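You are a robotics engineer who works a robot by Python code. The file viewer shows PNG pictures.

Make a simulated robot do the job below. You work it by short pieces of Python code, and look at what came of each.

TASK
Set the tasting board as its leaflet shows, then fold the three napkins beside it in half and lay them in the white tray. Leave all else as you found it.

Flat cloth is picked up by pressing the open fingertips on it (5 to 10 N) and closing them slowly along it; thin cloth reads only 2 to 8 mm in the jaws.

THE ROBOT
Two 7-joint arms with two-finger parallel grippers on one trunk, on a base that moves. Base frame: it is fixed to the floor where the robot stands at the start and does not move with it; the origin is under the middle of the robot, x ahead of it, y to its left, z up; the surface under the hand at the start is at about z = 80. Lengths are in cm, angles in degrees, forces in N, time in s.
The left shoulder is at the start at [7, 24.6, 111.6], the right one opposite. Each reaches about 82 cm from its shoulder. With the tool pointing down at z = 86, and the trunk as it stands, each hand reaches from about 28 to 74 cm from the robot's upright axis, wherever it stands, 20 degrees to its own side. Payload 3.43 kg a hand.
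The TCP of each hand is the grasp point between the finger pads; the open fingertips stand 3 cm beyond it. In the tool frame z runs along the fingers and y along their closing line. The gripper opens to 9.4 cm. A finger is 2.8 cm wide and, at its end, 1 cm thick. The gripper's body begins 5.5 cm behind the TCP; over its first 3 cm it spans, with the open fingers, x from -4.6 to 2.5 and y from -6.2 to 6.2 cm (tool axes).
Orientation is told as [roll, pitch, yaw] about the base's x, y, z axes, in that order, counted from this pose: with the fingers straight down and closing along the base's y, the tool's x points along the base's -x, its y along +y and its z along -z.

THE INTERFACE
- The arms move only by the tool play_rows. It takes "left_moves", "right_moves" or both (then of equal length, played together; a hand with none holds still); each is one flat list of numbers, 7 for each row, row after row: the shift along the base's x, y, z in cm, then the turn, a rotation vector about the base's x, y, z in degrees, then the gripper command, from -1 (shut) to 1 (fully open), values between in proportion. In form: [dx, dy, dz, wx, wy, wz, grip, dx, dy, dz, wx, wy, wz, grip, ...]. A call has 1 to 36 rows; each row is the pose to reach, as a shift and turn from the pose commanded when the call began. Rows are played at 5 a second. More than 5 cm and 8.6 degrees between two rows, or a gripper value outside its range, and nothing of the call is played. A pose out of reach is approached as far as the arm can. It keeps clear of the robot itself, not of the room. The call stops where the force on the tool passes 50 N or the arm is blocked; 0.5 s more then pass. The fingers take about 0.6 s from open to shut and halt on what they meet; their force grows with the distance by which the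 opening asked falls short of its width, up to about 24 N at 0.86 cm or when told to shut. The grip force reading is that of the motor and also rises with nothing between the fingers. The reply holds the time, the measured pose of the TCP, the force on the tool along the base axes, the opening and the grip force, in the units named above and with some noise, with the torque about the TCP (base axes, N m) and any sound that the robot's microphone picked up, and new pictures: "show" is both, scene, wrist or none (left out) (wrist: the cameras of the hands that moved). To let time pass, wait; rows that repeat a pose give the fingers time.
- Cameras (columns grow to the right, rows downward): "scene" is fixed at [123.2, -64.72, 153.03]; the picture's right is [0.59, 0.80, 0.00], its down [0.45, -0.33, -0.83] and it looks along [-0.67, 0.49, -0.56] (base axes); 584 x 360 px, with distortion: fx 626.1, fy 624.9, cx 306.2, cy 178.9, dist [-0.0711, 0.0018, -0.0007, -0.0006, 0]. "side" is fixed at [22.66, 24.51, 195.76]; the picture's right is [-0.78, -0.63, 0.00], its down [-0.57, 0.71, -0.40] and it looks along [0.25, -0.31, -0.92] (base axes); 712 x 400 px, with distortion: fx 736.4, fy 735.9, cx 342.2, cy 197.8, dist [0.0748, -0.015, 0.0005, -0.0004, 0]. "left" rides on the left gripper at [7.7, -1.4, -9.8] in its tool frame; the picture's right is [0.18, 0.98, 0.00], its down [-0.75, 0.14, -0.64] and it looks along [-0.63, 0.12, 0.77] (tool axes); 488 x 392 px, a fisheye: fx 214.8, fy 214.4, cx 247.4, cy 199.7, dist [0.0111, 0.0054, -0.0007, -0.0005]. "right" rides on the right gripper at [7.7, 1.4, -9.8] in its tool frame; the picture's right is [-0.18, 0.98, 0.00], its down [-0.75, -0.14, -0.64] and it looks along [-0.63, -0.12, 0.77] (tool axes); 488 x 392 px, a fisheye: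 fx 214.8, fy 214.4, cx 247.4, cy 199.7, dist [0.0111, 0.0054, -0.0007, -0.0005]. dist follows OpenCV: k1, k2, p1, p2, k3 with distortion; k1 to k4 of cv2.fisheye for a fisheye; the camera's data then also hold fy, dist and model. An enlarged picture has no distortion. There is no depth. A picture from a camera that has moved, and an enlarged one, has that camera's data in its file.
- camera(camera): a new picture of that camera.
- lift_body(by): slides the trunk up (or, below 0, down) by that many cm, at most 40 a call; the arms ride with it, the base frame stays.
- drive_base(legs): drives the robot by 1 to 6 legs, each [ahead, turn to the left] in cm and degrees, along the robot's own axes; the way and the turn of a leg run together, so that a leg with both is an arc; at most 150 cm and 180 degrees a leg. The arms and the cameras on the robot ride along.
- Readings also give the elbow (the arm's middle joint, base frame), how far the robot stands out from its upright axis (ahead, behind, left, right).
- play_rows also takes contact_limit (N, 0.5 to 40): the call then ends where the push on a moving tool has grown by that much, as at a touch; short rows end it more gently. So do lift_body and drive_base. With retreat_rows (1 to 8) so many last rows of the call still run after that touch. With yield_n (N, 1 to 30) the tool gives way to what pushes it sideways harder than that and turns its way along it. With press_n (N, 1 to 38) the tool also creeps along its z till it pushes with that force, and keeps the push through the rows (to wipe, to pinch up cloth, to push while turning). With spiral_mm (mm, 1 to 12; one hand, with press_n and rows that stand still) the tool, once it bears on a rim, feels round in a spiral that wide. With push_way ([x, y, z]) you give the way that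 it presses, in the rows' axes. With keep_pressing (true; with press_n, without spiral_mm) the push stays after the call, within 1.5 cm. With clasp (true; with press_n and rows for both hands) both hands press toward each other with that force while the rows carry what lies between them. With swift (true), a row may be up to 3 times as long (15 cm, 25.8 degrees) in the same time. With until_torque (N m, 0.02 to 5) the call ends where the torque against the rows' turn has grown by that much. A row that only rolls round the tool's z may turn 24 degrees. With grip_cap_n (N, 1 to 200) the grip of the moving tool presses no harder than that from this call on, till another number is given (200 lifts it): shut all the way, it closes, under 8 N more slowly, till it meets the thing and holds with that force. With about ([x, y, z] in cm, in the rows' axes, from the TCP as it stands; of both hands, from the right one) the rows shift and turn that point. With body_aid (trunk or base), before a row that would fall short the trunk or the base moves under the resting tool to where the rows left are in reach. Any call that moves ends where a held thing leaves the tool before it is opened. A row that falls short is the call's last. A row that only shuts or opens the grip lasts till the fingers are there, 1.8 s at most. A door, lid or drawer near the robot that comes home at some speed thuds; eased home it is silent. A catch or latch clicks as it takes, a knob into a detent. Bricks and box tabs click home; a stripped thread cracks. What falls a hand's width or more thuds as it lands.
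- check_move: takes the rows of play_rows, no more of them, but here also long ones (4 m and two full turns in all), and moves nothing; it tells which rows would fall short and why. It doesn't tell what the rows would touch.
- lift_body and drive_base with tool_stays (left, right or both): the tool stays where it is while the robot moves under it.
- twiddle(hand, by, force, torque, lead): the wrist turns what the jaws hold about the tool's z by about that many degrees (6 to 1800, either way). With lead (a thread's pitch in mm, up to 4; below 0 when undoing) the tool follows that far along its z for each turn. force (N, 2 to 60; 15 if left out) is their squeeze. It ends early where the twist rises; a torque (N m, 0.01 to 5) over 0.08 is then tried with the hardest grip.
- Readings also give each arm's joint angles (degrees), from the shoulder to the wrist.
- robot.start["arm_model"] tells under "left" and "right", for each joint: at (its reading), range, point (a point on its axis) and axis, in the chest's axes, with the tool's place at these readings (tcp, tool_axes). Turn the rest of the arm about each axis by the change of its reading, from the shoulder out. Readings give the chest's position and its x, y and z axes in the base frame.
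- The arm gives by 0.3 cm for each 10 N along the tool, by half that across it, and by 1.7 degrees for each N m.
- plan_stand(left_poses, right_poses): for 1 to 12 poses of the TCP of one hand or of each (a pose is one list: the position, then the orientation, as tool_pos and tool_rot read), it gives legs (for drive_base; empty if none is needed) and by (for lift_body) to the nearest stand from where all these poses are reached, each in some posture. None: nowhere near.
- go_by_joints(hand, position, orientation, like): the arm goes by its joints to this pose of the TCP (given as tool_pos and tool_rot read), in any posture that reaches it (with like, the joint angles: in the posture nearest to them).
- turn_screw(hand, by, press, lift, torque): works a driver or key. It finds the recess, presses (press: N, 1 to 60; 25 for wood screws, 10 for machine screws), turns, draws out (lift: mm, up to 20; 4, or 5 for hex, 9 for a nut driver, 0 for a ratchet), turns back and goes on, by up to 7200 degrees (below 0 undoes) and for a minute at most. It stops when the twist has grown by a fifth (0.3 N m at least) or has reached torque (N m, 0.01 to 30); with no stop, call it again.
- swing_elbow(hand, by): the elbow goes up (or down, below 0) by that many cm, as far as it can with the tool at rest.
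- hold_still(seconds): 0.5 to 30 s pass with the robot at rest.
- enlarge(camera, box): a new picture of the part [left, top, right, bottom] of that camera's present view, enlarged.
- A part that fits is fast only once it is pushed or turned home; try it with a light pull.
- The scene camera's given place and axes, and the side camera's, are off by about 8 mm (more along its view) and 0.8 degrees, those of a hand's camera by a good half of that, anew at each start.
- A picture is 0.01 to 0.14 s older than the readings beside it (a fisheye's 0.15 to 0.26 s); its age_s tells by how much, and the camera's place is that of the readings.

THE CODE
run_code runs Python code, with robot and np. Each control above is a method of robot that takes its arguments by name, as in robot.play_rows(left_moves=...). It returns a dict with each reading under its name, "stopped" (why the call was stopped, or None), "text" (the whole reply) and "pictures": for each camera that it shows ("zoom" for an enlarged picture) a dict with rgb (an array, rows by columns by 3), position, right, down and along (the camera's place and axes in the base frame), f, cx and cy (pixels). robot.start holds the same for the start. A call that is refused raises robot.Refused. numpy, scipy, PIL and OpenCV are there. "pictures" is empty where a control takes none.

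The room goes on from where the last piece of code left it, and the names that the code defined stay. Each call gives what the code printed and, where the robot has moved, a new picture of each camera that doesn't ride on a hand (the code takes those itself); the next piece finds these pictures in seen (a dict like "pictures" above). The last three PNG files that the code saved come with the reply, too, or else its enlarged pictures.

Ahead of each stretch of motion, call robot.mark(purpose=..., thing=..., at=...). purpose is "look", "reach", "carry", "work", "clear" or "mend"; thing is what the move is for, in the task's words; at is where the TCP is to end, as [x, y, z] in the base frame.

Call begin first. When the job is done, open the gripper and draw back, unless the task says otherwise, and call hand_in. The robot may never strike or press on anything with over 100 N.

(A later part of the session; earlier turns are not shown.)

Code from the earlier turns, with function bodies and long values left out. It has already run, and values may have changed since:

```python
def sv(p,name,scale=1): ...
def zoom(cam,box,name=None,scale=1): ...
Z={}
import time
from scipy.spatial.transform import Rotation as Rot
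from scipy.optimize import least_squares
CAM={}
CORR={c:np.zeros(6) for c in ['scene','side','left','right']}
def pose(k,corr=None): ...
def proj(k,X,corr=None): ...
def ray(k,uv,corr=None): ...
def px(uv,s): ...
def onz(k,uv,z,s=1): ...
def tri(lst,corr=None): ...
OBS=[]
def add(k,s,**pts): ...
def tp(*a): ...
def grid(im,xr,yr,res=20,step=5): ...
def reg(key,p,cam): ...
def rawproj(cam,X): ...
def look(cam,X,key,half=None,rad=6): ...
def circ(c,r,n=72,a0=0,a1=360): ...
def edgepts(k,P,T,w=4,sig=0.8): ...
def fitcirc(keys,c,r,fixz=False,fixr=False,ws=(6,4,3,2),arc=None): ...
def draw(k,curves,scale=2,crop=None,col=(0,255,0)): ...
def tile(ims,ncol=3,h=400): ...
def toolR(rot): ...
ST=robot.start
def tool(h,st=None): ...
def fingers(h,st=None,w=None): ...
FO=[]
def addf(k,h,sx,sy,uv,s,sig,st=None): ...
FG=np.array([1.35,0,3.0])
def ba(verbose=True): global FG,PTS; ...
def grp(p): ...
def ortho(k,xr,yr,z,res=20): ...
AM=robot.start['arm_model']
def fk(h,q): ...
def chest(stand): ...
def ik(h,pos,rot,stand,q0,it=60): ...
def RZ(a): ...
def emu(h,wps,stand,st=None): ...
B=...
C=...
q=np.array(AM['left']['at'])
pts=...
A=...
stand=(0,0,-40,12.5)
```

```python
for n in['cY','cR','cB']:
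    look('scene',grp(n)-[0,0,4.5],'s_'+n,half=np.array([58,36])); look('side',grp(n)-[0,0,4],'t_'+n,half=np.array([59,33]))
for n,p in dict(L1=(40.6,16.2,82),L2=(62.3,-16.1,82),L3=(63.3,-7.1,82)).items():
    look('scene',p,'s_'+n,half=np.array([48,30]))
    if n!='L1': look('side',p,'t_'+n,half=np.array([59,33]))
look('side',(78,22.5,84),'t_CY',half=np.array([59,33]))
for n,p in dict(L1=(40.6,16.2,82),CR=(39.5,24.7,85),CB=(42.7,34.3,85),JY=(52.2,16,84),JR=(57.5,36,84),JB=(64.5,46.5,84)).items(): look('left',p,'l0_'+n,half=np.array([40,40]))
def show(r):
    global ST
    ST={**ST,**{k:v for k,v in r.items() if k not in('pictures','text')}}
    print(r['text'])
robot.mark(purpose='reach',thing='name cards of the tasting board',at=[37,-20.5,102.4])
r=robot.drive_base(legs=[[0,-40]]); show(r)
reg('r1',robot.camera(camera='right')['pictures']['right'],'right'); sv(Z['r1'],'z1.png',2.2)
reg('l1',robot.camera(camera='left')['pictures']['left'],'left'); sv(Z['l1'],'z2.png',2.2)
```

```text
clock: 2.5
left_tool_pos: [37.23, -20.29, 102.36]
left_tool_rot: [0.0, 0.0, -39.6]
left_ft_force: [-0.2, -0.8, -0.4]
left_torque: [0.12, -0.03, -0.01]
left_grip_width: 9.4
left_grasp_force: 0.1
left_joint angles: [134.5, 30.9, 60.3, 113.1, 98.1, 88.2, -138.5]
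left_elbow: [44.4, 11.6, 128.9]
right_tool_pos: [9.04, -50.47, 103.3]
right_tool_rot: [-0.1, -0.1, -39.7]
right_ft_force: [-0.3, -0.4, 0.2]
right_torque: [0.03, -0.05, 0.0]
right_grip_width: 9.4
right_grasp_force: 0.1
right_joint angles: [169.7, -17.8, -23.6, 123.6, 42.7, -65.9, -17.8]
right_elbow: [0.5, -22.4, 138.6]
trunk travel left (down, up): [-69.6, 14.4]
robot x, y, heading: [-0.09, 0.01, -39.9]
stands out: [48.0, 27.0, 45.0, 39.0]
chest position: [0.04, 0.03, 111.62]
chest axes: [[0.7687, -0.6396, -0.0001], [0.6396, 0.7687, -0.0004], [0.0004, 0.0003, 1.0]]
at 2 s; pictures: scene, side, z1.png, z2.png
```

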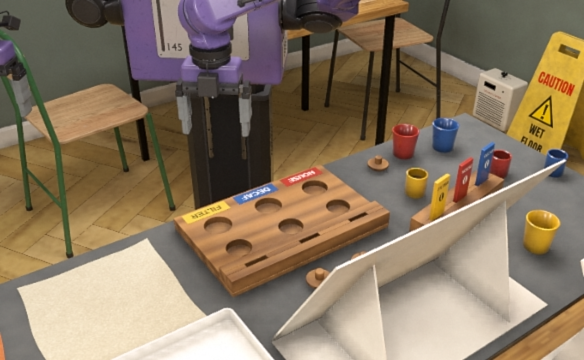

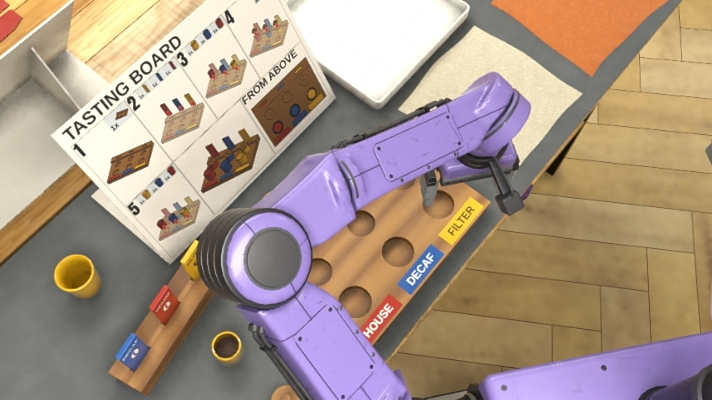

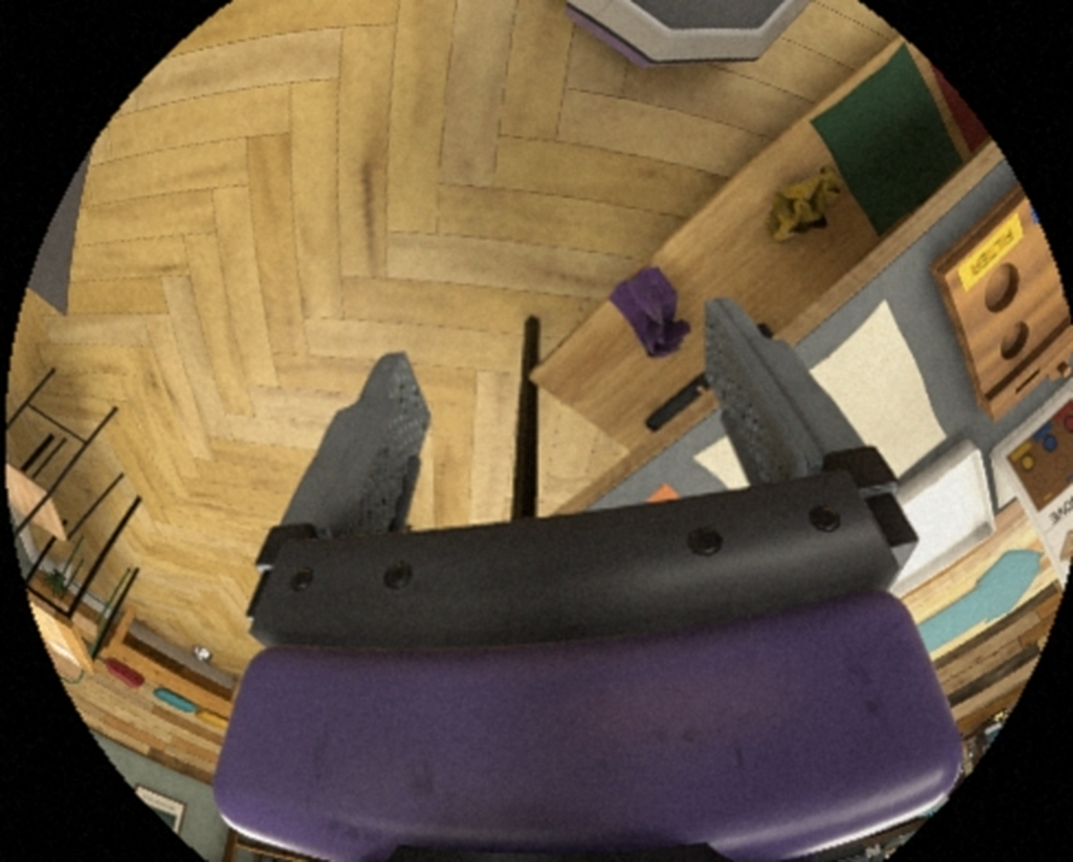

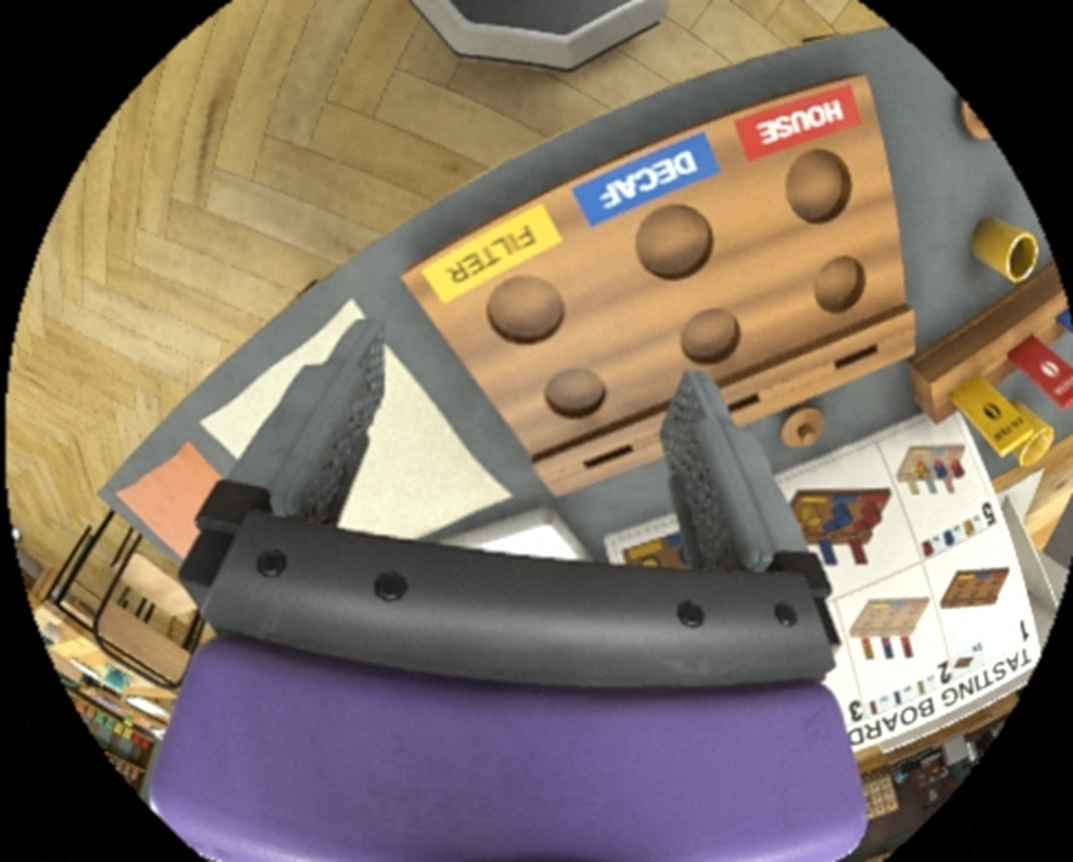

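```python
for n,p in dict(a=(44,-23,83),b=(44,-12,83),c=(45,-2,83),d=(55,-24,84),e=(55,-3,84)).items(): look('left',p,'l1_'+n,half=np.array([45,45]))
look('side',(44,-4,83),'t1_a',half=np.array([80,45])); look('scene',(55,-22,84),'s1_a',half=np.array([55,34])); look('scene',(53,-4,84),'s1_b',half=np.array([55,34]))
look('scene',(40,-20,83),'s1_c',half=np.array([55,34])); look('scene',(40,-5,83),'s1_d',half=np.array([55,34]))
BM=dict(x=55.31,y=-12.97,yaw=-1.2,zr=83.74,zt=82.58,sp=11.0,su=.42,sv=2.09,uj=-5.95,rj=2.33,uc=-13.75,rc=2.63,l0=-19.8,l1=-17.05,lv=4.5)
def b2w(m,P):
    P=np.atleast_2d(P); a=np.radians(m['yaw']); c,s=np.cos(a),np.sin(a)
    return np.c_[m['x']+c*P[:,0]-s*P[:,1],m['y']+s*P[:,0]+c*P[:,1],P[:,2]]
def rect(u0,u1,v0,v1,z,nu,nv):
    a=(np.arange(nu)+1)/(nu+1); b=(np.arange(nv)+1)/(nv+1); P=[];T=[]
    for v in(v0,v1): P+=[[u0+(u1-u0)*t,v,z] for t in a]; T+=[[1,0,0]]*nu
    for u in(u0,u1): P+=[[u,v0+(v1-v0)*t,z] for t in b]; T+=[[0,1,0]]*nv
    return P,T
def bmodel(m):
    P=[];T=[]
    for i in(-1,0,1):
        v=i*m['sp']
        for a in(rect(-m['su'],m['su'],v-m['sv'],v+m['sv'],m['zr'],3,9),rect(m['l0'],m['l1'],v-m['lv'],v+m['lv'],m['zt'],5,10)): P+=a[0];T+=a[1]
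        for u,r in((m['uj'],m['rj']),(m['uc'],m['rc'])):
            an=np.linspace(0,2*np.pi,24,endpoint=False); P+=list(np.c_[u+r*np.cos(an),v+r*np.sin(an),an*0+m['zt']]); T+=list(np.c_[-np.sin(an),np.cos(an),an*0])
    return b2w(m,np.array(P)),RZ(m['yaw']).apply(np.array(T,float))
BK={'s_board':'S','s1_a':'S','s1_b':'S','s1_c':'S','s1_d':'S','t_board':'T','t_board2':'T','t1_a':'T','l_board':'l0','l_f-1':'l0','r_board':'r0','r_f1':'r0',**{'l1_'+n:'l1' for n in'abcde'}}
DP={}
def cc(k,corr,dp):
    g=BK.get(k); c=dict(corr)
    if g in dp: c[CAM[k]]=corr[CAM[k]]+dp[g]
    return c
def eba(ws=(5,3,2)):
    global FG
    cams=list(CORR); mk=list(BM); gs=sorted({g for g in BK.values() if g[0] in'lr'})
    for g in gs: DP.setdefault(g,np.zeros(6))
    cn=[n for n in PTS if n[0]=='c']
    for w in ws:
        P,T=bmodel(BM); E={}
        for k in BK:
            t,R=pose(k); front=((P-t)@R)[:,2]>1
            save=dict(CORR); CORR.update(cc(k,CORR,DP)); e,n,ok=edgepts(k,P,T,w); CORR.update(save)
            ok&=front; sc_=Z[k]['f']/np.linalg.norm(P-t,axis=1)
            E[k]=(e[ok],n[ok],ok,np.maximum(0.45,0.025*sc_[ok]))
        def un(x):
            corr={c:x[6*i:6*i+6] for i,c in enumerate(cams)}; o=24; m=dict(zip(mk,x[o:o+len(mk)])); o+=len(mk)
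            dp={g:x[o+6*i:o+6*i+6] for i,g in enumerate(gs)}; o+=6*len(gs); return corr,m,dp,x[o:o+3],x[o+3:].reshape(-1,3)
        def f(x,parts=False):
            corr,m,dp,fg,X=un(x); P,_=bmodel(m); r=[]; d={}
            for k,(e,n,ok,sg) in E.items():
                if ok.sum(): d[k]=((proj(k,P[ok],cc(k,corr,dp))-e)*n).sum(1); u=d[k]/sg; r.append(0.5*np.sign(u)*np.sqrt(np.log1p(u*u)))
            for k,(t,R),w_,sx,sy,uv,sig in FO: r.append((proj(k,t+R@[sx*fg[0],sy*(w_/2+fg[1]),fg[2]],corr)[0]-uv)/(sig*.6))
            for k in('s_cards','t_cards'):
                o=[(cn.index(n),uv) for kk,n,uv in OBS if kk==k]; r.append((proj(k,X[[i for i,_ in o]],corr)-np.array([u for _,u in o])).ravel()/1.0)
            r.append((fg-[1.38,0.03,3.0])/[.05,.04,.04])
            for c in cams: r.append(corr[c]/(np.array([.5,.5,.9,.5,.5,.5]) if c in('scene','side') else np.array([.3,.3,.3,.3,.3,.3])))
            for g in gs: r.append(dp[g]/[.05,.05,.05,.07,.07,.07])
            return d if parts else np.concatenate(r)
        x0=np.r_[np.concatenate([CORR[c] for c in cams]),[BM[k] for k in mk],np.concatenate([DP[g] for g in gs]),FG,np.concatenate([PTS[n] for n in cn])]
        s=least_squares(f,x0,max_nfev=15); corr,m,dp,FG,X=un(s.x); CORR.update(corr); BM.update(m); DP.update(dp); PTS.update(zip(cn,X))
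    for c in cams: print(c,CORR[c])
    print({k:round(float(v),3) for k,v in BM.items()}); print(DP,FG)
    print({k:(len(v),round(float(np.median(np.abs(v))),2)) for k,v in f(s.x,True).items()})
t0=time.time(); eba(); print(time.time()-t0)
P,T=bmodel(BM)
sv(tile([draw(k,[P]) for k in['l1_a','l1_b','l1_c','l1_d','l1_e','l_f-1']],3,500),'z1.png')
for p in['cY','cR','cB']: print(p,grp(p))
```

```text
scene [ 0.32 -0.48 -1.32  0.06  0.1  -0.89]
side [-0.24  0.11 -0.12  0.39 -0.17  0.03]
left [ 0.43 -0.29 -0.14  0.01  0.07  0.14]
right [-0.45  0.29 -0.04 -0.    0.03  0.24]
{'x': 55.364, 'y': -12.929, 'yaw': -1.121, 'zr': 83.804, 'zt': 82.579, 'sp': 10.982, 'su': 0.477, 'sv': 2.096, 'uj': -5.981, 'rj': 2.341, 'uc': -13.76, 'rc': 2.636, 'l0': -19.851, 'l1': -17.042, 'lv': 4.506}
{'l0': array([ 0.02,  0.04, -0.02, -0.04, -0.03, -0.05]), 'l1': array([-0.08,  0.01, -0.03,  0.02, -0.01,  0.08]), 'r0': array([ 0.04, -0.01,  0.03,  0.01,  0.03,  0.04])} [1.38 0.07 3.01]
{'s_board': (284, 0.25), 's1_a': (92, 0.25), 's1_b': (112, 0.25), 's1_c': (132, 0.26), 's1_d': (129, 0.27), 't_board': (213, 0.02), 't_board2': (145, 0.24), 't1_a': (98, 0.25), 'l_board': (292, 0.24), 'l_f-1': (29, 0.46), 'r_board': (286, 0.24), 'r_f1': (56, 0.41), 'l1_a': (63, 0.25), 'l1_b': (74, 0.25), 'l1_c': (94, 0.25), 'l1_d': (50, 0.29), 'l1_e': (63, 0.24)}
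6.771308898925781
cY [64.05  9.92 92.62]
cR [62.72 17.8  92.58]
cB [61.38 25.63 92.59]
at 2 s; pictures: z1.png
```

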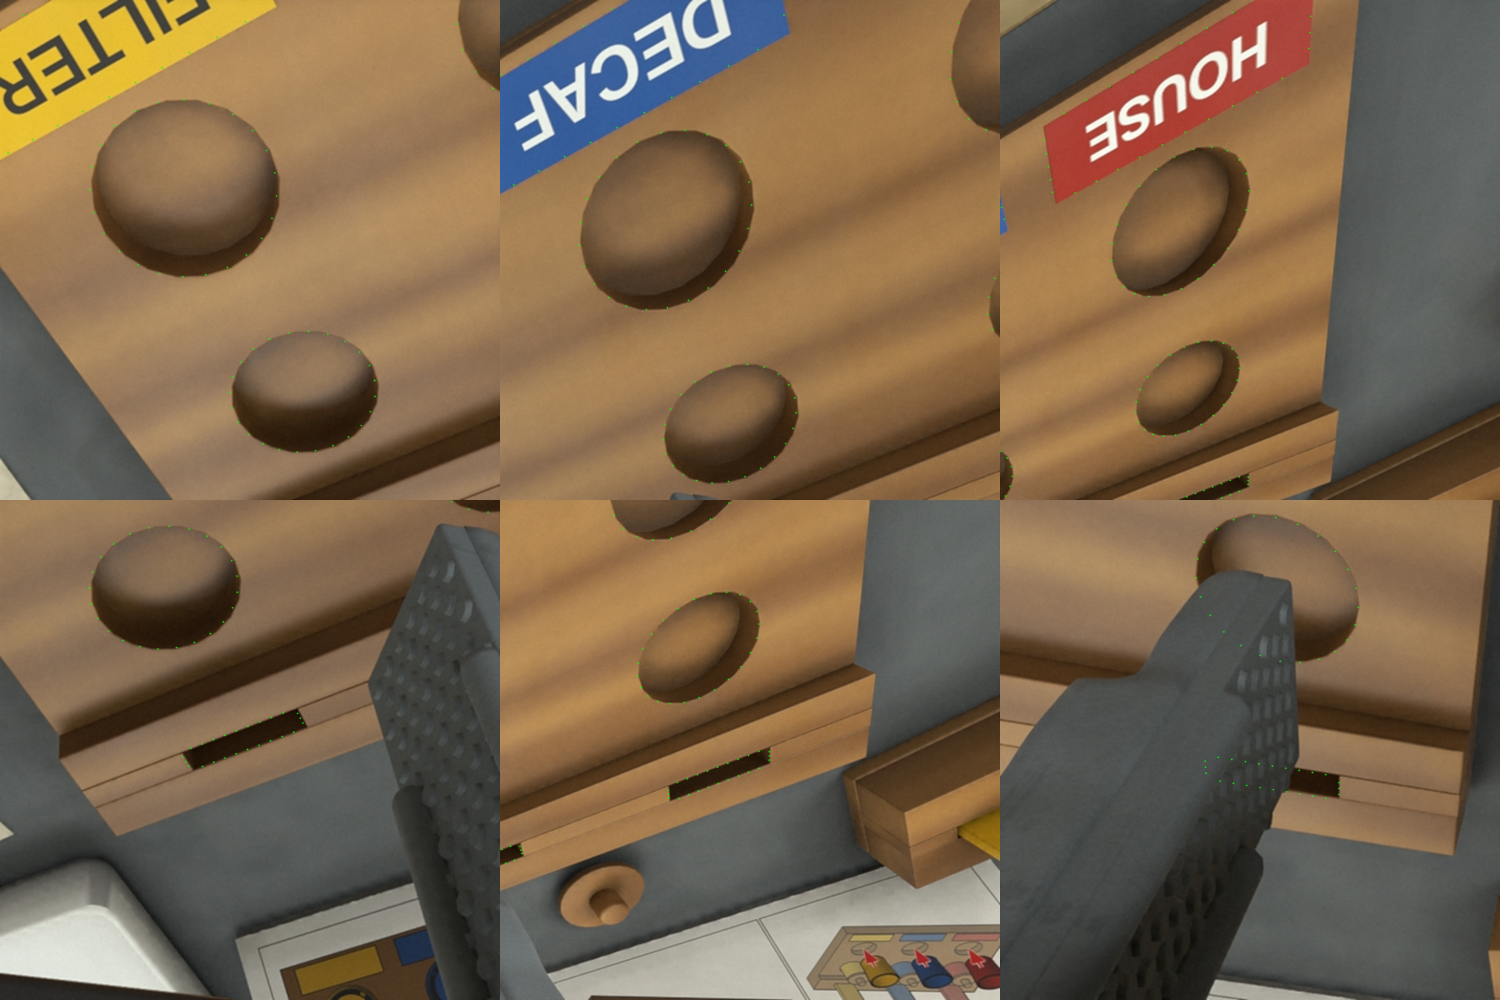

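```python
def boxedges(c,R,th,w,h,n=14):
    # c: top centre, R: columns (thin, width, up)
    P=[];T=[]; s=(np.arange(n)+.5)/n
    for a in(-1,1):
        for b in(-1,1): P+=[[a*th/2,b*w/2,-h*t] for t in s]; T+=[[0,0,1]]*n
        P+=[[a*th/2,w*(t-.5),0] for t in s]; T+=[[0,1,0]]*n
    return np.array(c)+np.array(P)@R.T,np.array(T)@R.T
ims=[]
for n in['cY','cR','cB']:
    P,T=boxedges(grp(n),RZ(9.7).as_matrix(),.7,3.95,8.6)
    ims+=[draw('s_'+n,[P]),draw('t_'+n,[P])]
sv(tile(ims,2,460),'z1.png')
```

```text
at 2 s; pictures: z1.png
```

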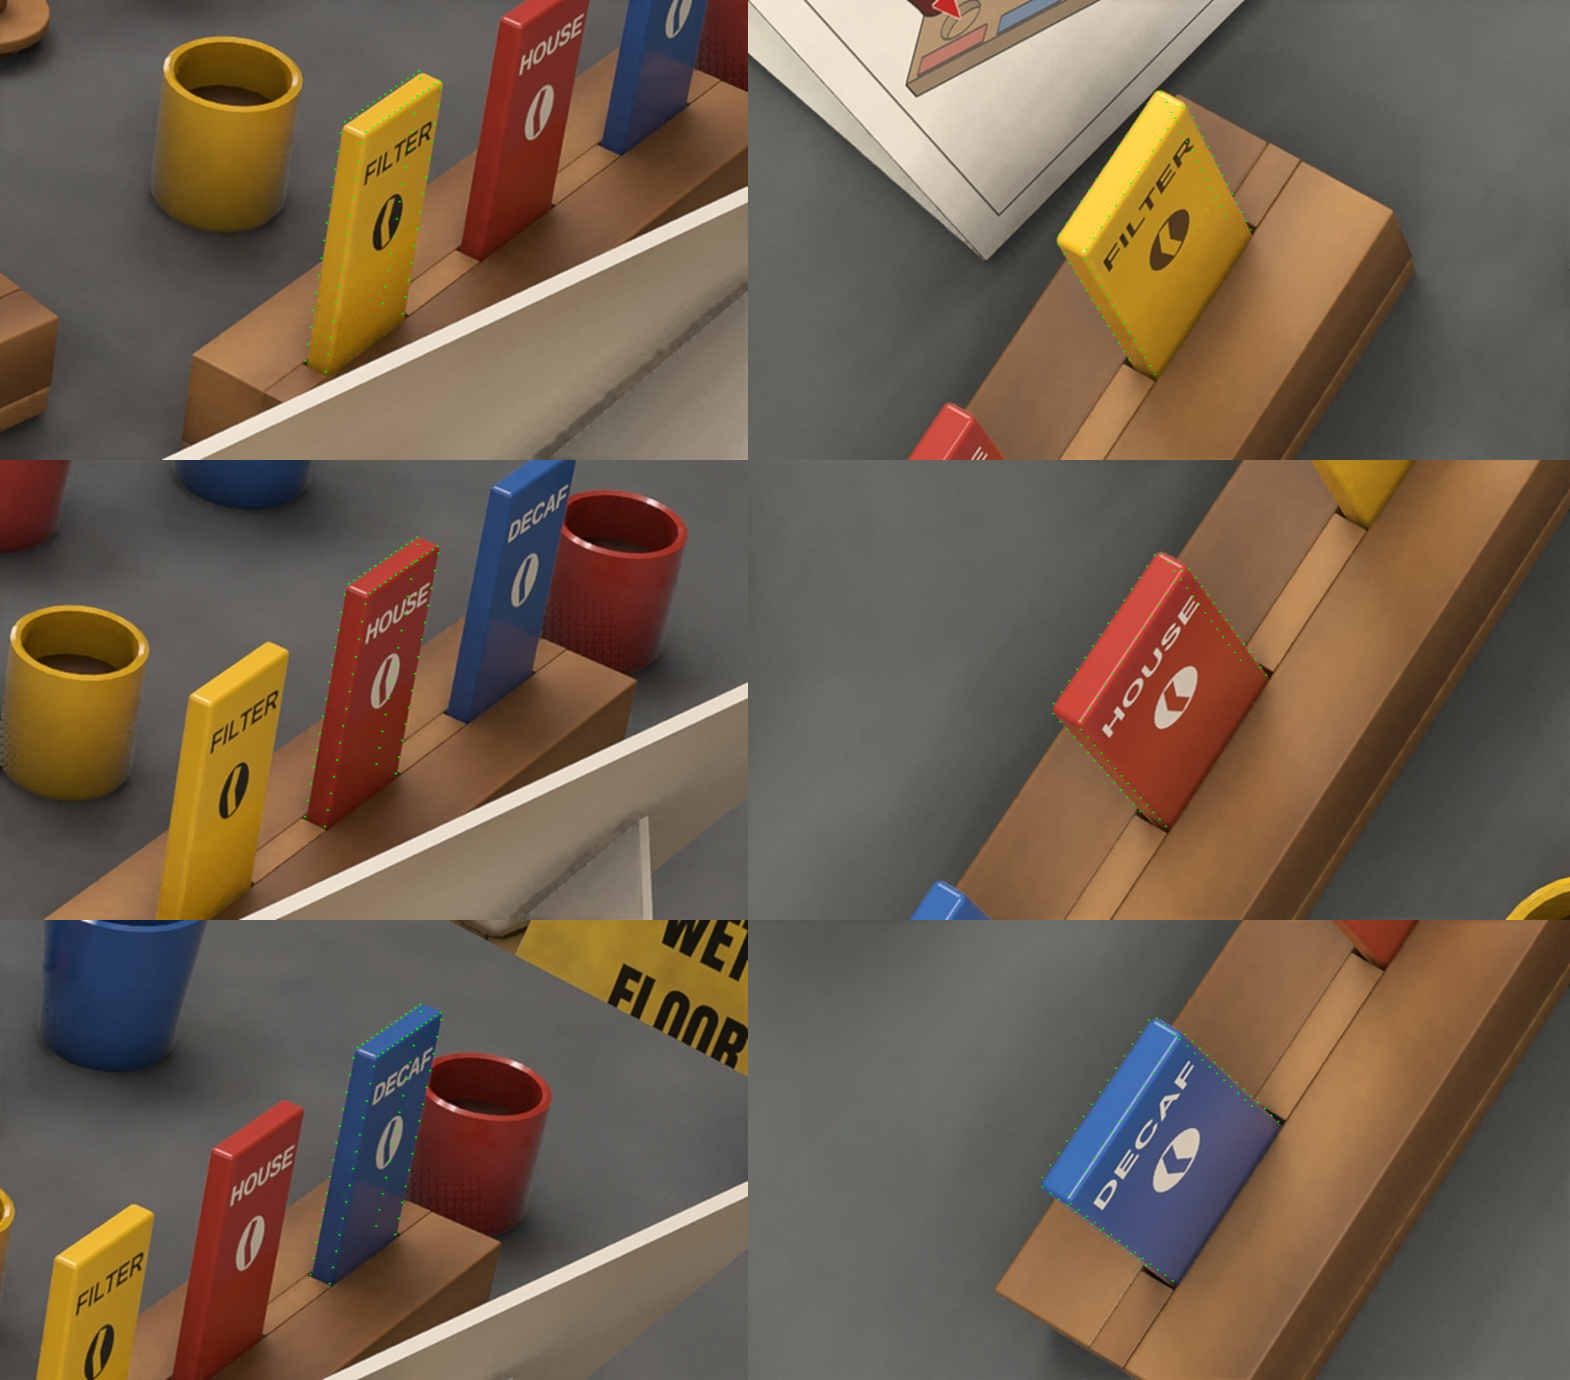

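```python
from scipy.spatial.transform import Slerp
def mkR(r):
    if isinstance(r,Rot): return r
    return Rot.from_euler('xyz',[0,0,r] if np.isscalar(r) else r,degrees=True)
def G(w): return float(np.clip(w/9.4*2-1,-1,1))
CMD={}
def sync(h=None,keep=True):
    for hh in([h] if h else['left','right']):
        g=CMD[hh][2] if hh in CMD else 1.0
        CMD[hh]=(np.array(ST[hh+'_tool_pos'],float),mkR(ST[hh+'_tool_rot']),g)
sync()
def dense(h,wps,blend):
    p0,r0,g0=CMD[h]; Ps=[p0];Rs=[r0];Gs=[g0]
    for w in wps:
        Ps.append(np.array(w[0],float)); Rs.append(mkR(w[1]) if len(w)>1 and w[1] is not None else Rs[-1]); Gs.append(w[2] if len(w)>2 and w[2] is not None else Gs[-1])
    V=np.array([np.r_[p,np.degrees((r*r0.inv()).as_rotvec()),g] for p,r,g in zip(Ps,Rs,Gs)])
    return V
def rounded(V,blend,L):
    out=[V[0]]; n=len(V)
    for i in range(1,n-1):
        b=blend[i-1] if np.ndim(blend) else blend
        a=min(b/max(L[i-1],1e-6),1.0 if i==1 else .5); c=min(b/max(L[i],1e-6),1.0 if i==n-2 else .5)
        A=V[i]+(V[i-1]-V[i])*a; C=V[i]+(V[i+1]-V[i])*c
        out+=list(np.linspace(out[-1],A,20)[1:])
        out+=[(1-t)**2*A+2*t*(1-t)*V[i]+t*t*C for t in np.linspace(0,1,20)[1:]]
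    out+=list(np.linspace(out[-1],V[-1],20)[1:]); return np.array(out)
def plan(moves,v=4.0,wv=7.8,blend=3.0,ramp=2.5,nmin=1):
    hs=list(moves); V=np.hstack([dense(h,moves[h],blend) for h in hs])
    def seg(D,lin=False):
        d=np.diff(D,axis=0); m=[]
        for i in range(len(hs)):
            m+=[np.linalg.norm(d[:,7*i:7*i+3],axis=1)/v]+([] if lin else[np.linalg.norm(d[:,7*i+3:7*i+6],axis=1)/wv,np.abs(d[:,7*i+6])/0.6])
        return np.max(m,0)
    D=rounded(V,blend,seg(V,True)*v); s=np.r_[0,np.cumsum(seg(D)+1e-9)]; S=s[-1]
    for n in range(nmin,200):
        t=np.arange(n)+.5; w=np.minimum(1,np.minimum(t,n-t)/ramp+0.1)
        if w.sum()>=S: break
    u=np.cumsum(w)/w.sum()*S; X=np.array([np.interp(u,s,D[:,j]) for j in range(D.shape[1])]).T
    out={}
    for i,h in enumerate(hs):
        x=X[:,7*i:7*i+7].copy(); x[:,:3]-=CMD[h][0]; out[h]=x
    return out
def brief(r):
    print('t',r['clock'],'stopped:',r['stopped'],[l for l in r['text'].split('\n') if not any(l.startswith(a) for a in('clock','left_','right_','trunk','robot x','stands','chest'))])
def state(h):
    print(h,'pos',ST[h+'_tool_pos'],'rot',ST[h+'_tool_rot'],'F',ST[h+'_ft_force'],'w',ST[h+'_grip_width'],'gf',ST[h+'_grasp_force'],'q',ST[h+'_joint angles'],'chest z',ST['chest position'][2])
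def upd(r):
    global ST
    ST={**ST,**{k:v for k,v in r.items() if k not in('pictures','text')}}
def play(rows,check=True,**kw):
    a={h+'_moves':[float(x) for x in np.asarray(X).ravel()] for h,X in rows.items()}
    if check:
        t=robot.check_move(**a)['text']
        if 'every row is in reach' not in t: raise RuntimeError(t)
    r=robot.play_rows(**a,**kw); upd(r); brief(r)
    for h,X in rows.items():
        x=np.asarray(X)[-1]; p,R_,g=CMD[h]; CMD[h]=(p+x[:3],Rot.from_rotvec(np.radians(x[3:6]))*R_,float(x[6]))
        if r['stopped'] or 'press_n' in kw or 'yield_n' in kw: sync(h)
        state(h)
    return r
def go(h,*wps,v=4.0,wv=7.8,blend=3.0,ramp=2.5,nmin=1,tail=None,**kw):
    rows=plan({h:wps},v,wv,blend,ramp,nmin)
    if tail is not None:
        ex=np.repeat(rows[h][-1:],len(tail),0); ex[:,6]=tail; rows[h]=np.vstack([rows[h],ex])
    return play(rows,**kw)
def mark(p,t,at): robot.mark(purpose=p,thing=t,at=[round(float(x),1) for x in at])
cY=grp('cY')
mark('reach','yellow FILTER card',[cY[0],cY[1],92.8])
r=go('left',((58,3,101.5),75,G(4)),((cY[0],cY[1],97.8),99.7,G(3)),blend=8)
reg('l2',robot.camera(camera='left')['pictures']['left'],'left'); sv(Z['l2'],'z1.png',2)
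look('left',cY-[0,0,2],'l2_c',half=np.array([50,50]))
P,T=boxedges(cY,RZ(9.7).as_matrix(),.68,3.92,8.6)
sv(draw('l2_c',[P]+fingers('left')),'z2.png')
```

```text
t 7.0 stopped: None ["left joints allow a turn about the tool's z of: [100.0, -240.0]"]
left pos [63.99, 9.91, 97.77] rot [-0.1, 0.0, 99.6] F [0.1, -0.8, 0.3] w 2.99 gf 0.0 q [154.0, 89.9, 34.1, 103.7, 50.5, 120.9, -68.1] chest z 111.68
at 7 s; pictures: scene, side, z1.png, z2.png
```

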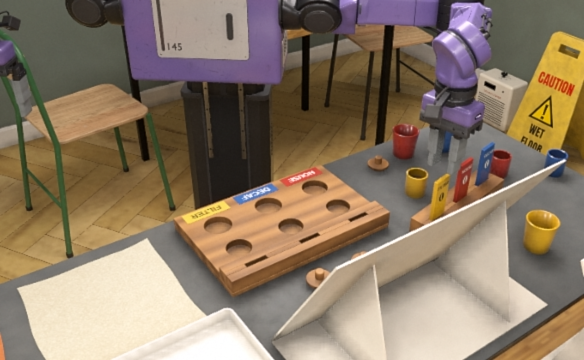

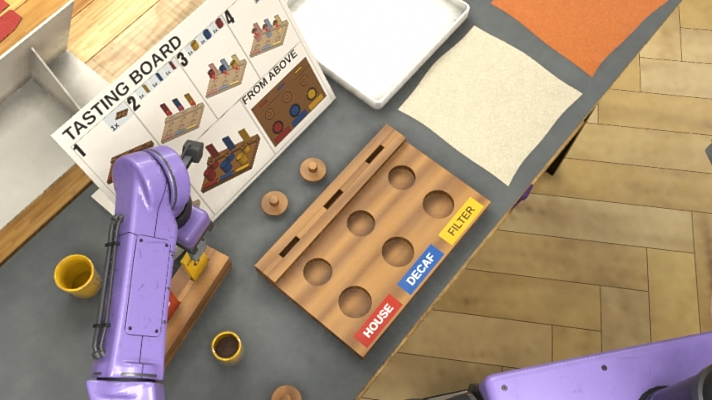

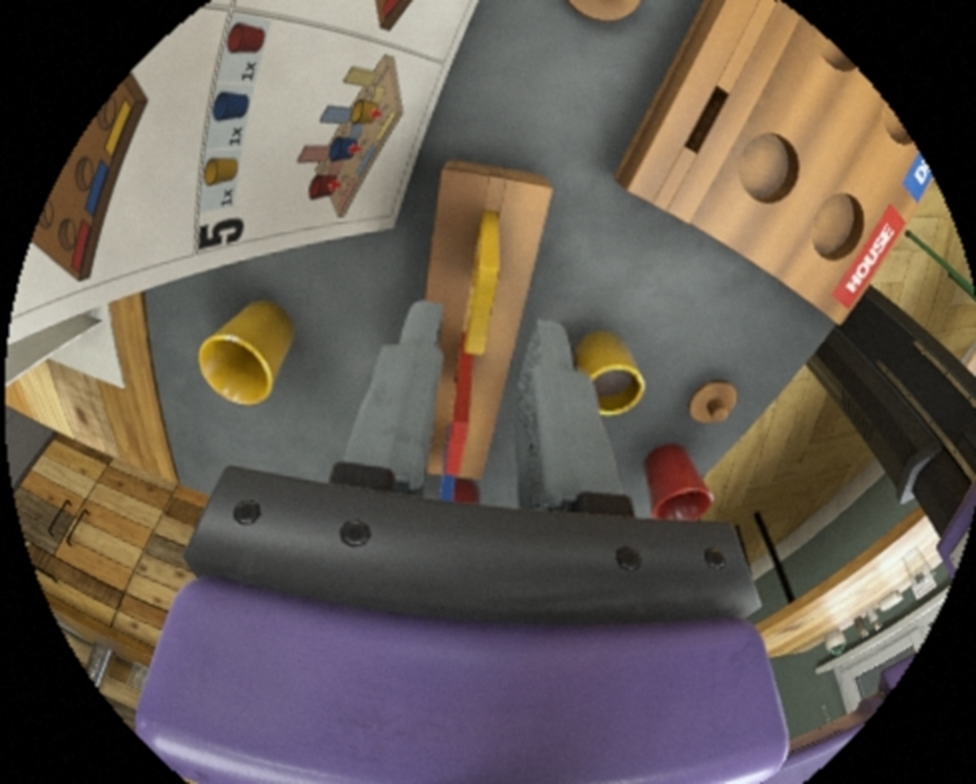

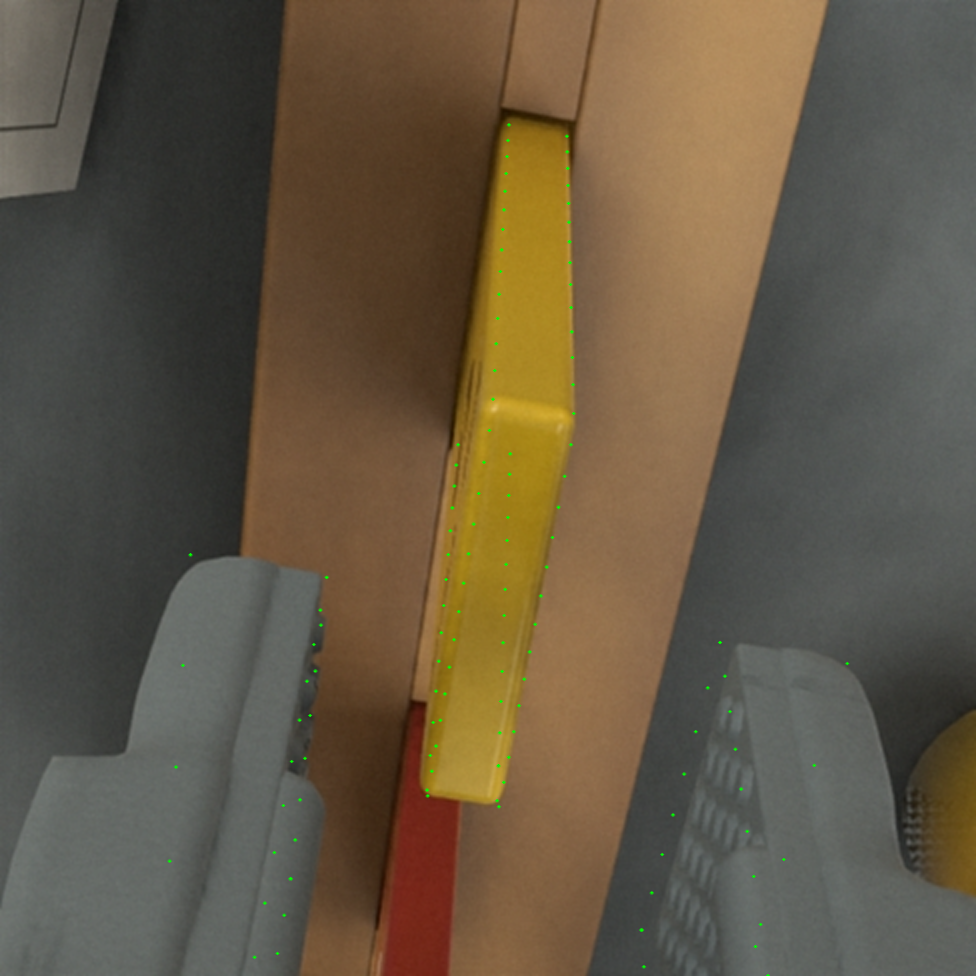

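```python
look('left',(52,-2,83),'l2_a',half=np.array([60,60])); BK['l2_a']='l2'
look('side',(50,-4,83),'t2_a',half=np.array([80,45])); BK['t2_a']='T'
r=go('left',((cY[0]+.02,cY[1],92.9),99.7),v=2.5,tail=[-1],grip_cap_n=15)
def slot(i): return b2w(BM,[0,i*BM['sp'],BM['zr']])[0]
print(ST['left_grip_width'],ST['left_grasp_force'])
```

```text
t 9.5 stopped: None ["left joints allow a turn about the tool's z of: [100.0, -230.0]"]
left pos [64.05, 9.92, 92.97] rot [-0.2, 0.1, 99.6] F [1.3, -1.6, 2.5] w 0.72 gf 18.7 q [150.6, 91.3, 30.6, 104.4, 52.8, 111.3, -63.2] chest z 111.68
0.72 18.7
at 10 s; pictures: scene, side, 141_zoom.png, 143_zoom.png
```

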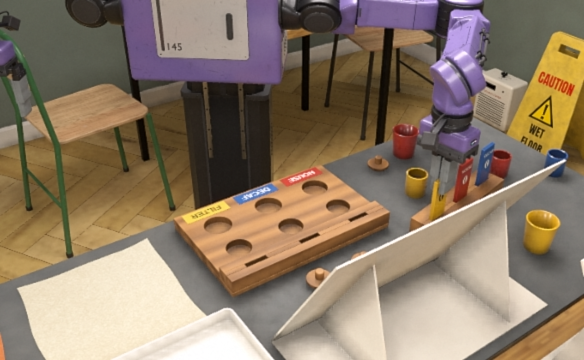

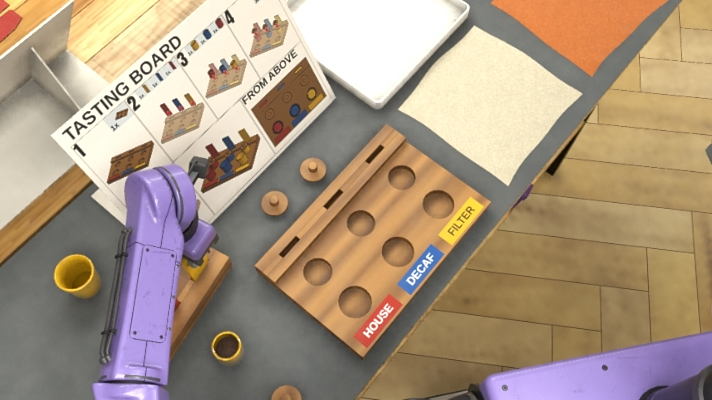

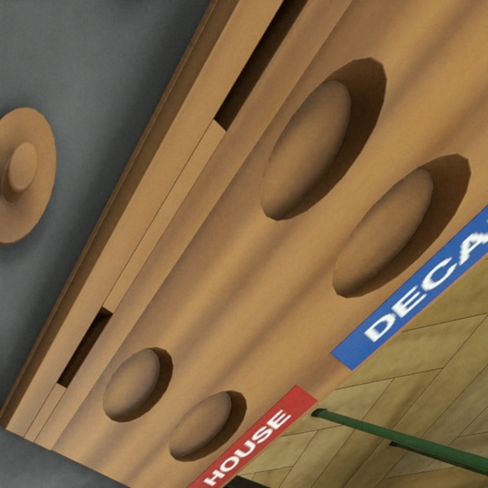

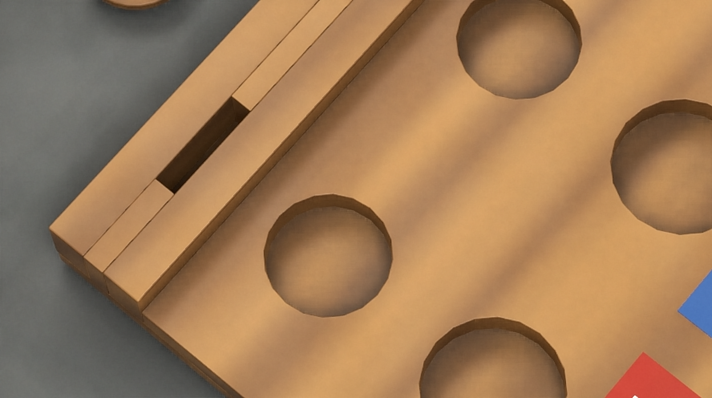

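```python
eba(ws=(4,2))
s=slot(-1); print(s)
mark('carry','yellow FILTER card',[s[0],s[1],92.8])
p=CMD['left'][0]
r=go('left',((p[0],p[1],96.8),99.7),((p[0]-1,p[1]-2,99.3),99.7),((s[0]+.5,s[1]+3,99.3),90+BM['yaw']),((s[0],s[1],97.3),90+BM['yaw']),blend=[1.0,3,3],v=3.5)
def cardviews(tag,s):
    look('left',s+[0,0,1],'l%s_s'%tag,half=np.array([34,34])); look('scene',s+[0,0,2.5],'s%s_s'%tag,half=np.array([48,30])); look('side',s+[0,0,2],'t%s_s'%tag,half=np.array([59,33]))
    t,R=tool('left'); P,T=boxedges(t+R@[0,0,0.3],np.c_[R[:,1],R[:,0],-R[:,2]],.72,3.92,11.6,24); B,_=bmodel(BM)
    sv(draw('l%s_s'%tag,[P,B]),'z1.png'); sv(tile([draw(k%tag+'_s',[P,B]) for k in('s%s','t%s')],2,480),'z2.png')
cardviews('3',s)
```

```text
scene [ 0.34 -0.42 -1.32  0.09  0.09 -0.87]
side [-0.27  0.01 -0.13  0.34 -0.15  0.03]
left [ 0.45 -0.26 -0.14  0.11  0.01  0.12]
right [-0.44  0.29 -0.04  0.03  0.02  0.23]
{'x': 55.355, 'y': -12.932, 'yaw': -1.131, 'zr': 83.786, 'zt': 82.57, 'sp': 10.982, 'su': 0.477, 'sv': 2.097, 'uj': -5.984, 'rj': 2.341, 'uc': -13.764, 'rc': 2.635, 'l0': -19.857, 'l1': -17.046, 'lv': 4.504}
{'l0': array([ 0.02,  0.03,  0.  , -0.06,  0.  , -0.04]), 'l1': array([-0.08,  0.01, -0.04, -0.01,  0.01,  0.08]), 'r0': array([ 0.04, -0.01,  0.03,  0.01,  0.03,  0.04]), 'l2': array([ 0.01,  0.04, -0.02,  0.03, -0.05, -0.01])} [1.38 0.07 3.01]
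{'s_board': (285, 0.25), 's1_a': (93, 0.25), 's1_b': (112, 0.25), 's1_c': (132, 0.28), 's1_d': (130, 0.27), 't_board': (213, 0.01), 't_board2': (145, 0.24), 't1_a': (98, 0.25), 'l_board': (294, 0.21), 'l_f-1': (30, 0.32), 'r_board': (286, 0.23), 'r_f1': (56, 0.33), 'l1_a': (63, 0.26), 'l1_b': (74, 0.28), 'l1_c': (90, 0.24), 'l1_d': (50, 0.26), 'l1_e': (63, 0.23), 'l2_a': (173, 0.24), 't2_a': (106, 0.25)}
[ 55.14 -23.91  83.79]
t 12.9 stopped: None ["left joints allow a turn about the tool's z of: [130.0, -210.0]"]
left pos [55.04, -23.96, 97.32] rot [0.0, -0.2, 88.8] F [-0.2, -0.2, 0.4] w 0.72 gf 18.4 q [116.3, 29.7, 59.0, 80.6, 87.6, 93.7, -37.6] chest z 111.61
at 13 s; pictures: scene, side, z1.png, z2.png
```

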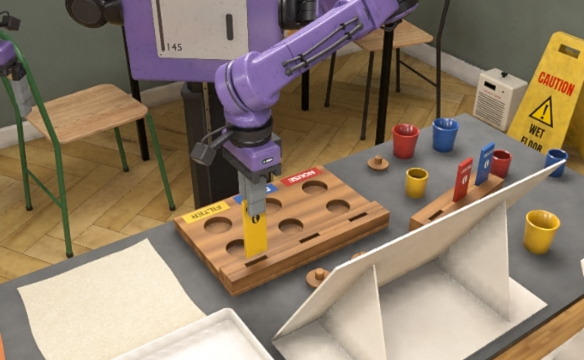

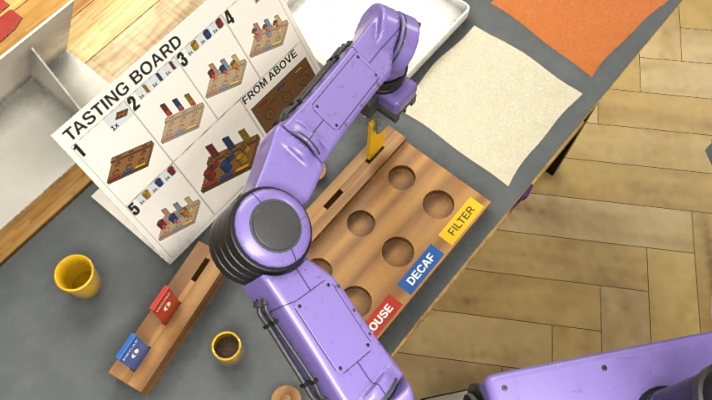

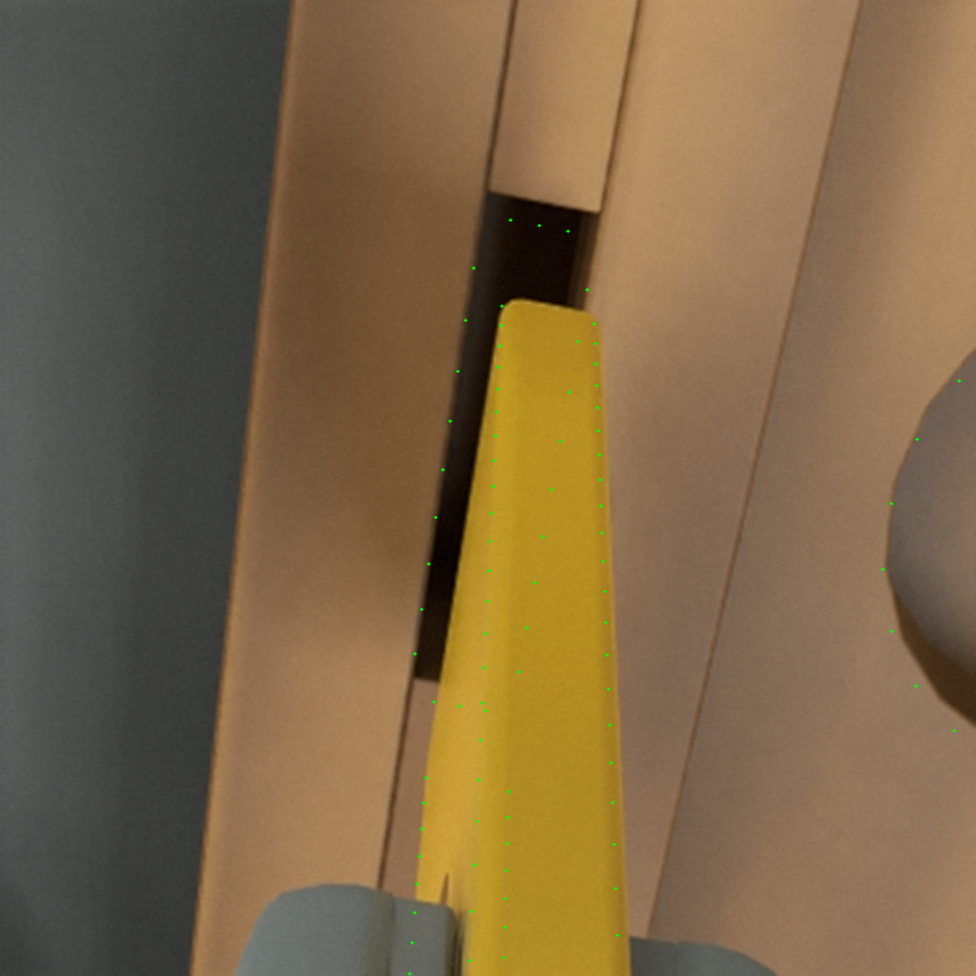

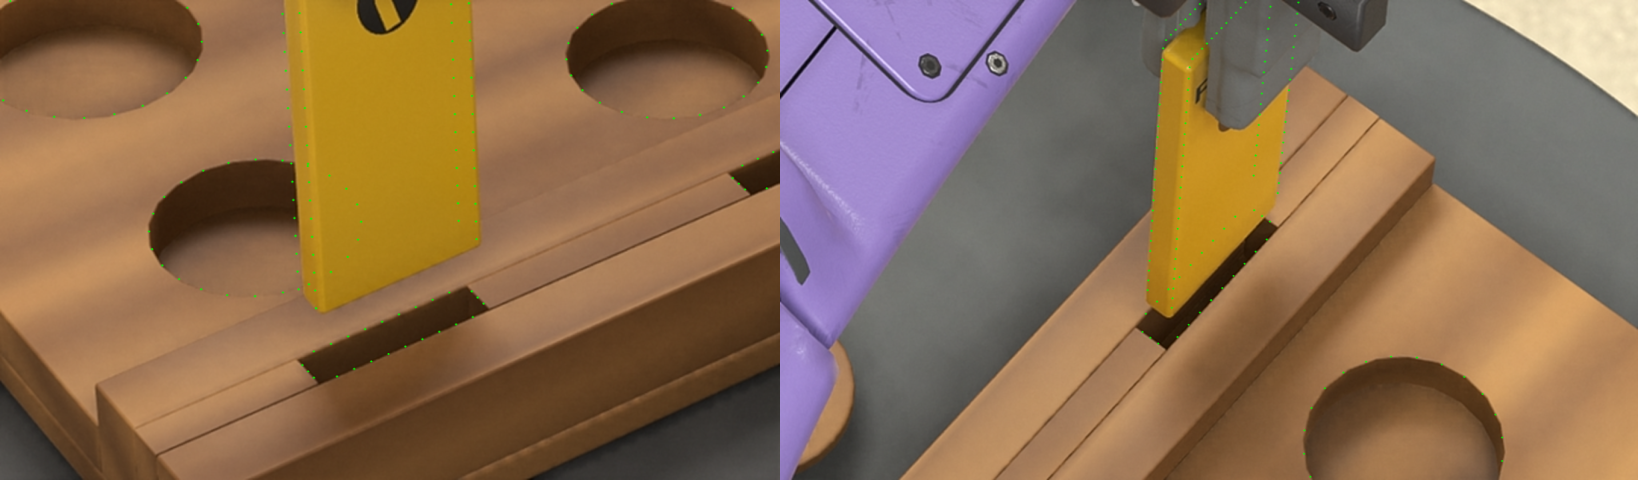

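```python
def cardedges(x,camp,hmax=5.5,th=.72,w=3.94):
    # x: bottom centre xyz, yaw, tilt about x, tilt about y ; silhouette edges only
    R=Rot.from_euler('xyz',[x[4],x[5],x[3]],degrees=True).as_matrix(); c=np.array(x[:3]); cl=(camp-c)@R
    P=[];T=[]; s=(np.arange(14)+1)/15
    fx=lambda a:a*cl[0]>th/2; fy=lambda b:b*cl[1]>w/2
    for a in(-1,1):
        for b in(-1,1):
            if fx(a)!=fy(b): P+=[[a*(th/2-.02),b*(w/2-.02),.3+hmax*t] for t in s]; T+=[[0,0,1]]*14
        if fx(a): P+=[[a*(th/2-.02),(w-.4)*(t-.5),.02] for t in s]; T+=[[0,1,0]]*14
    for b in(-1,1):
        if fy(b): P+=[[(th-.3)*t,b*(w/2-.02),.02] for t in(-.5,0,.5)]; T+=[[1,0,0]]*3
    return c+np.array(P)@R.T,np.array(T)@R.T
def fitcard(keys,x0,ws=(8,5,3)):
    x=np.array(x0,float)
    for w in ws:
        E={k:edgepts(k,*cardedges(x,pose(k)[0]),w) for k in keys}
        f=lambda y:np.r_[np.concatenate([((proj(k,cardedges(y,pose(k)[0])[0])-e)*n).sum(1)[ok] for k,(e,n,ok) in E.items()]),(y[3:]-np.array(x0[3:]))/1.0]
        s=least_squares(f,x,loss='cauchy',f_scale=.7); x=s.x
    return x,np.median(np.abs(s.fun))
def fitboard(keys,ws=(8,4,2)):
    m=dict(BM)
    for w in ws:
        P,T=bmodel(m); E={k:edgepts(k,P,T,w) for k in keys}
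        def f(y):
            P,_=bmodel({**m,'x':y[0],'y':y[1]}); return np.concatenate([((proj(k,P[ok])-e[ok])*n[ok]).sum(1) for k,(e,n,ok) in E.items()])
        s=least_squares(f,[m['x'],m['y']],loss='cauchy',f_scale=.7); m['x'],m['y']=s.x
    return s.x-[BM['x'],BM['y']]
t,R=tool('left')
x,e=fitcard(['s3_s','t3_s'],[t[0],t[1]+.1,t[2]-11.9,-1.2,0,0]); print(x,e,'tool',t,'slot',s)
print('board shift seen: scene',fitboard(['s3_s']),'side',fitboard(['t3_s']))
look('left',(50,-22,83),'l3_a',half=np.array([70,70])); print('left',fitboard(['l3_a'],(10,5,3)))
sv(tile([draw(k,[cardedges(x,pose(k)[0])[0]]) for k in('s3_s','t3_s')],2,480),'z2.png')
```

```text
[ 54.96 -23.75  85.32  -1.91   0.93   0.56] 0.2382044494612199 tool [ 55.04 -23.96  97.32] slot [ 55.14 -23.91  83.79]
board shift seen: scene [ 0.02 -0.  ] side [-0.03  0.01]
left [ 0.   -0.18]
at 13 s; pictures: z2.png
```

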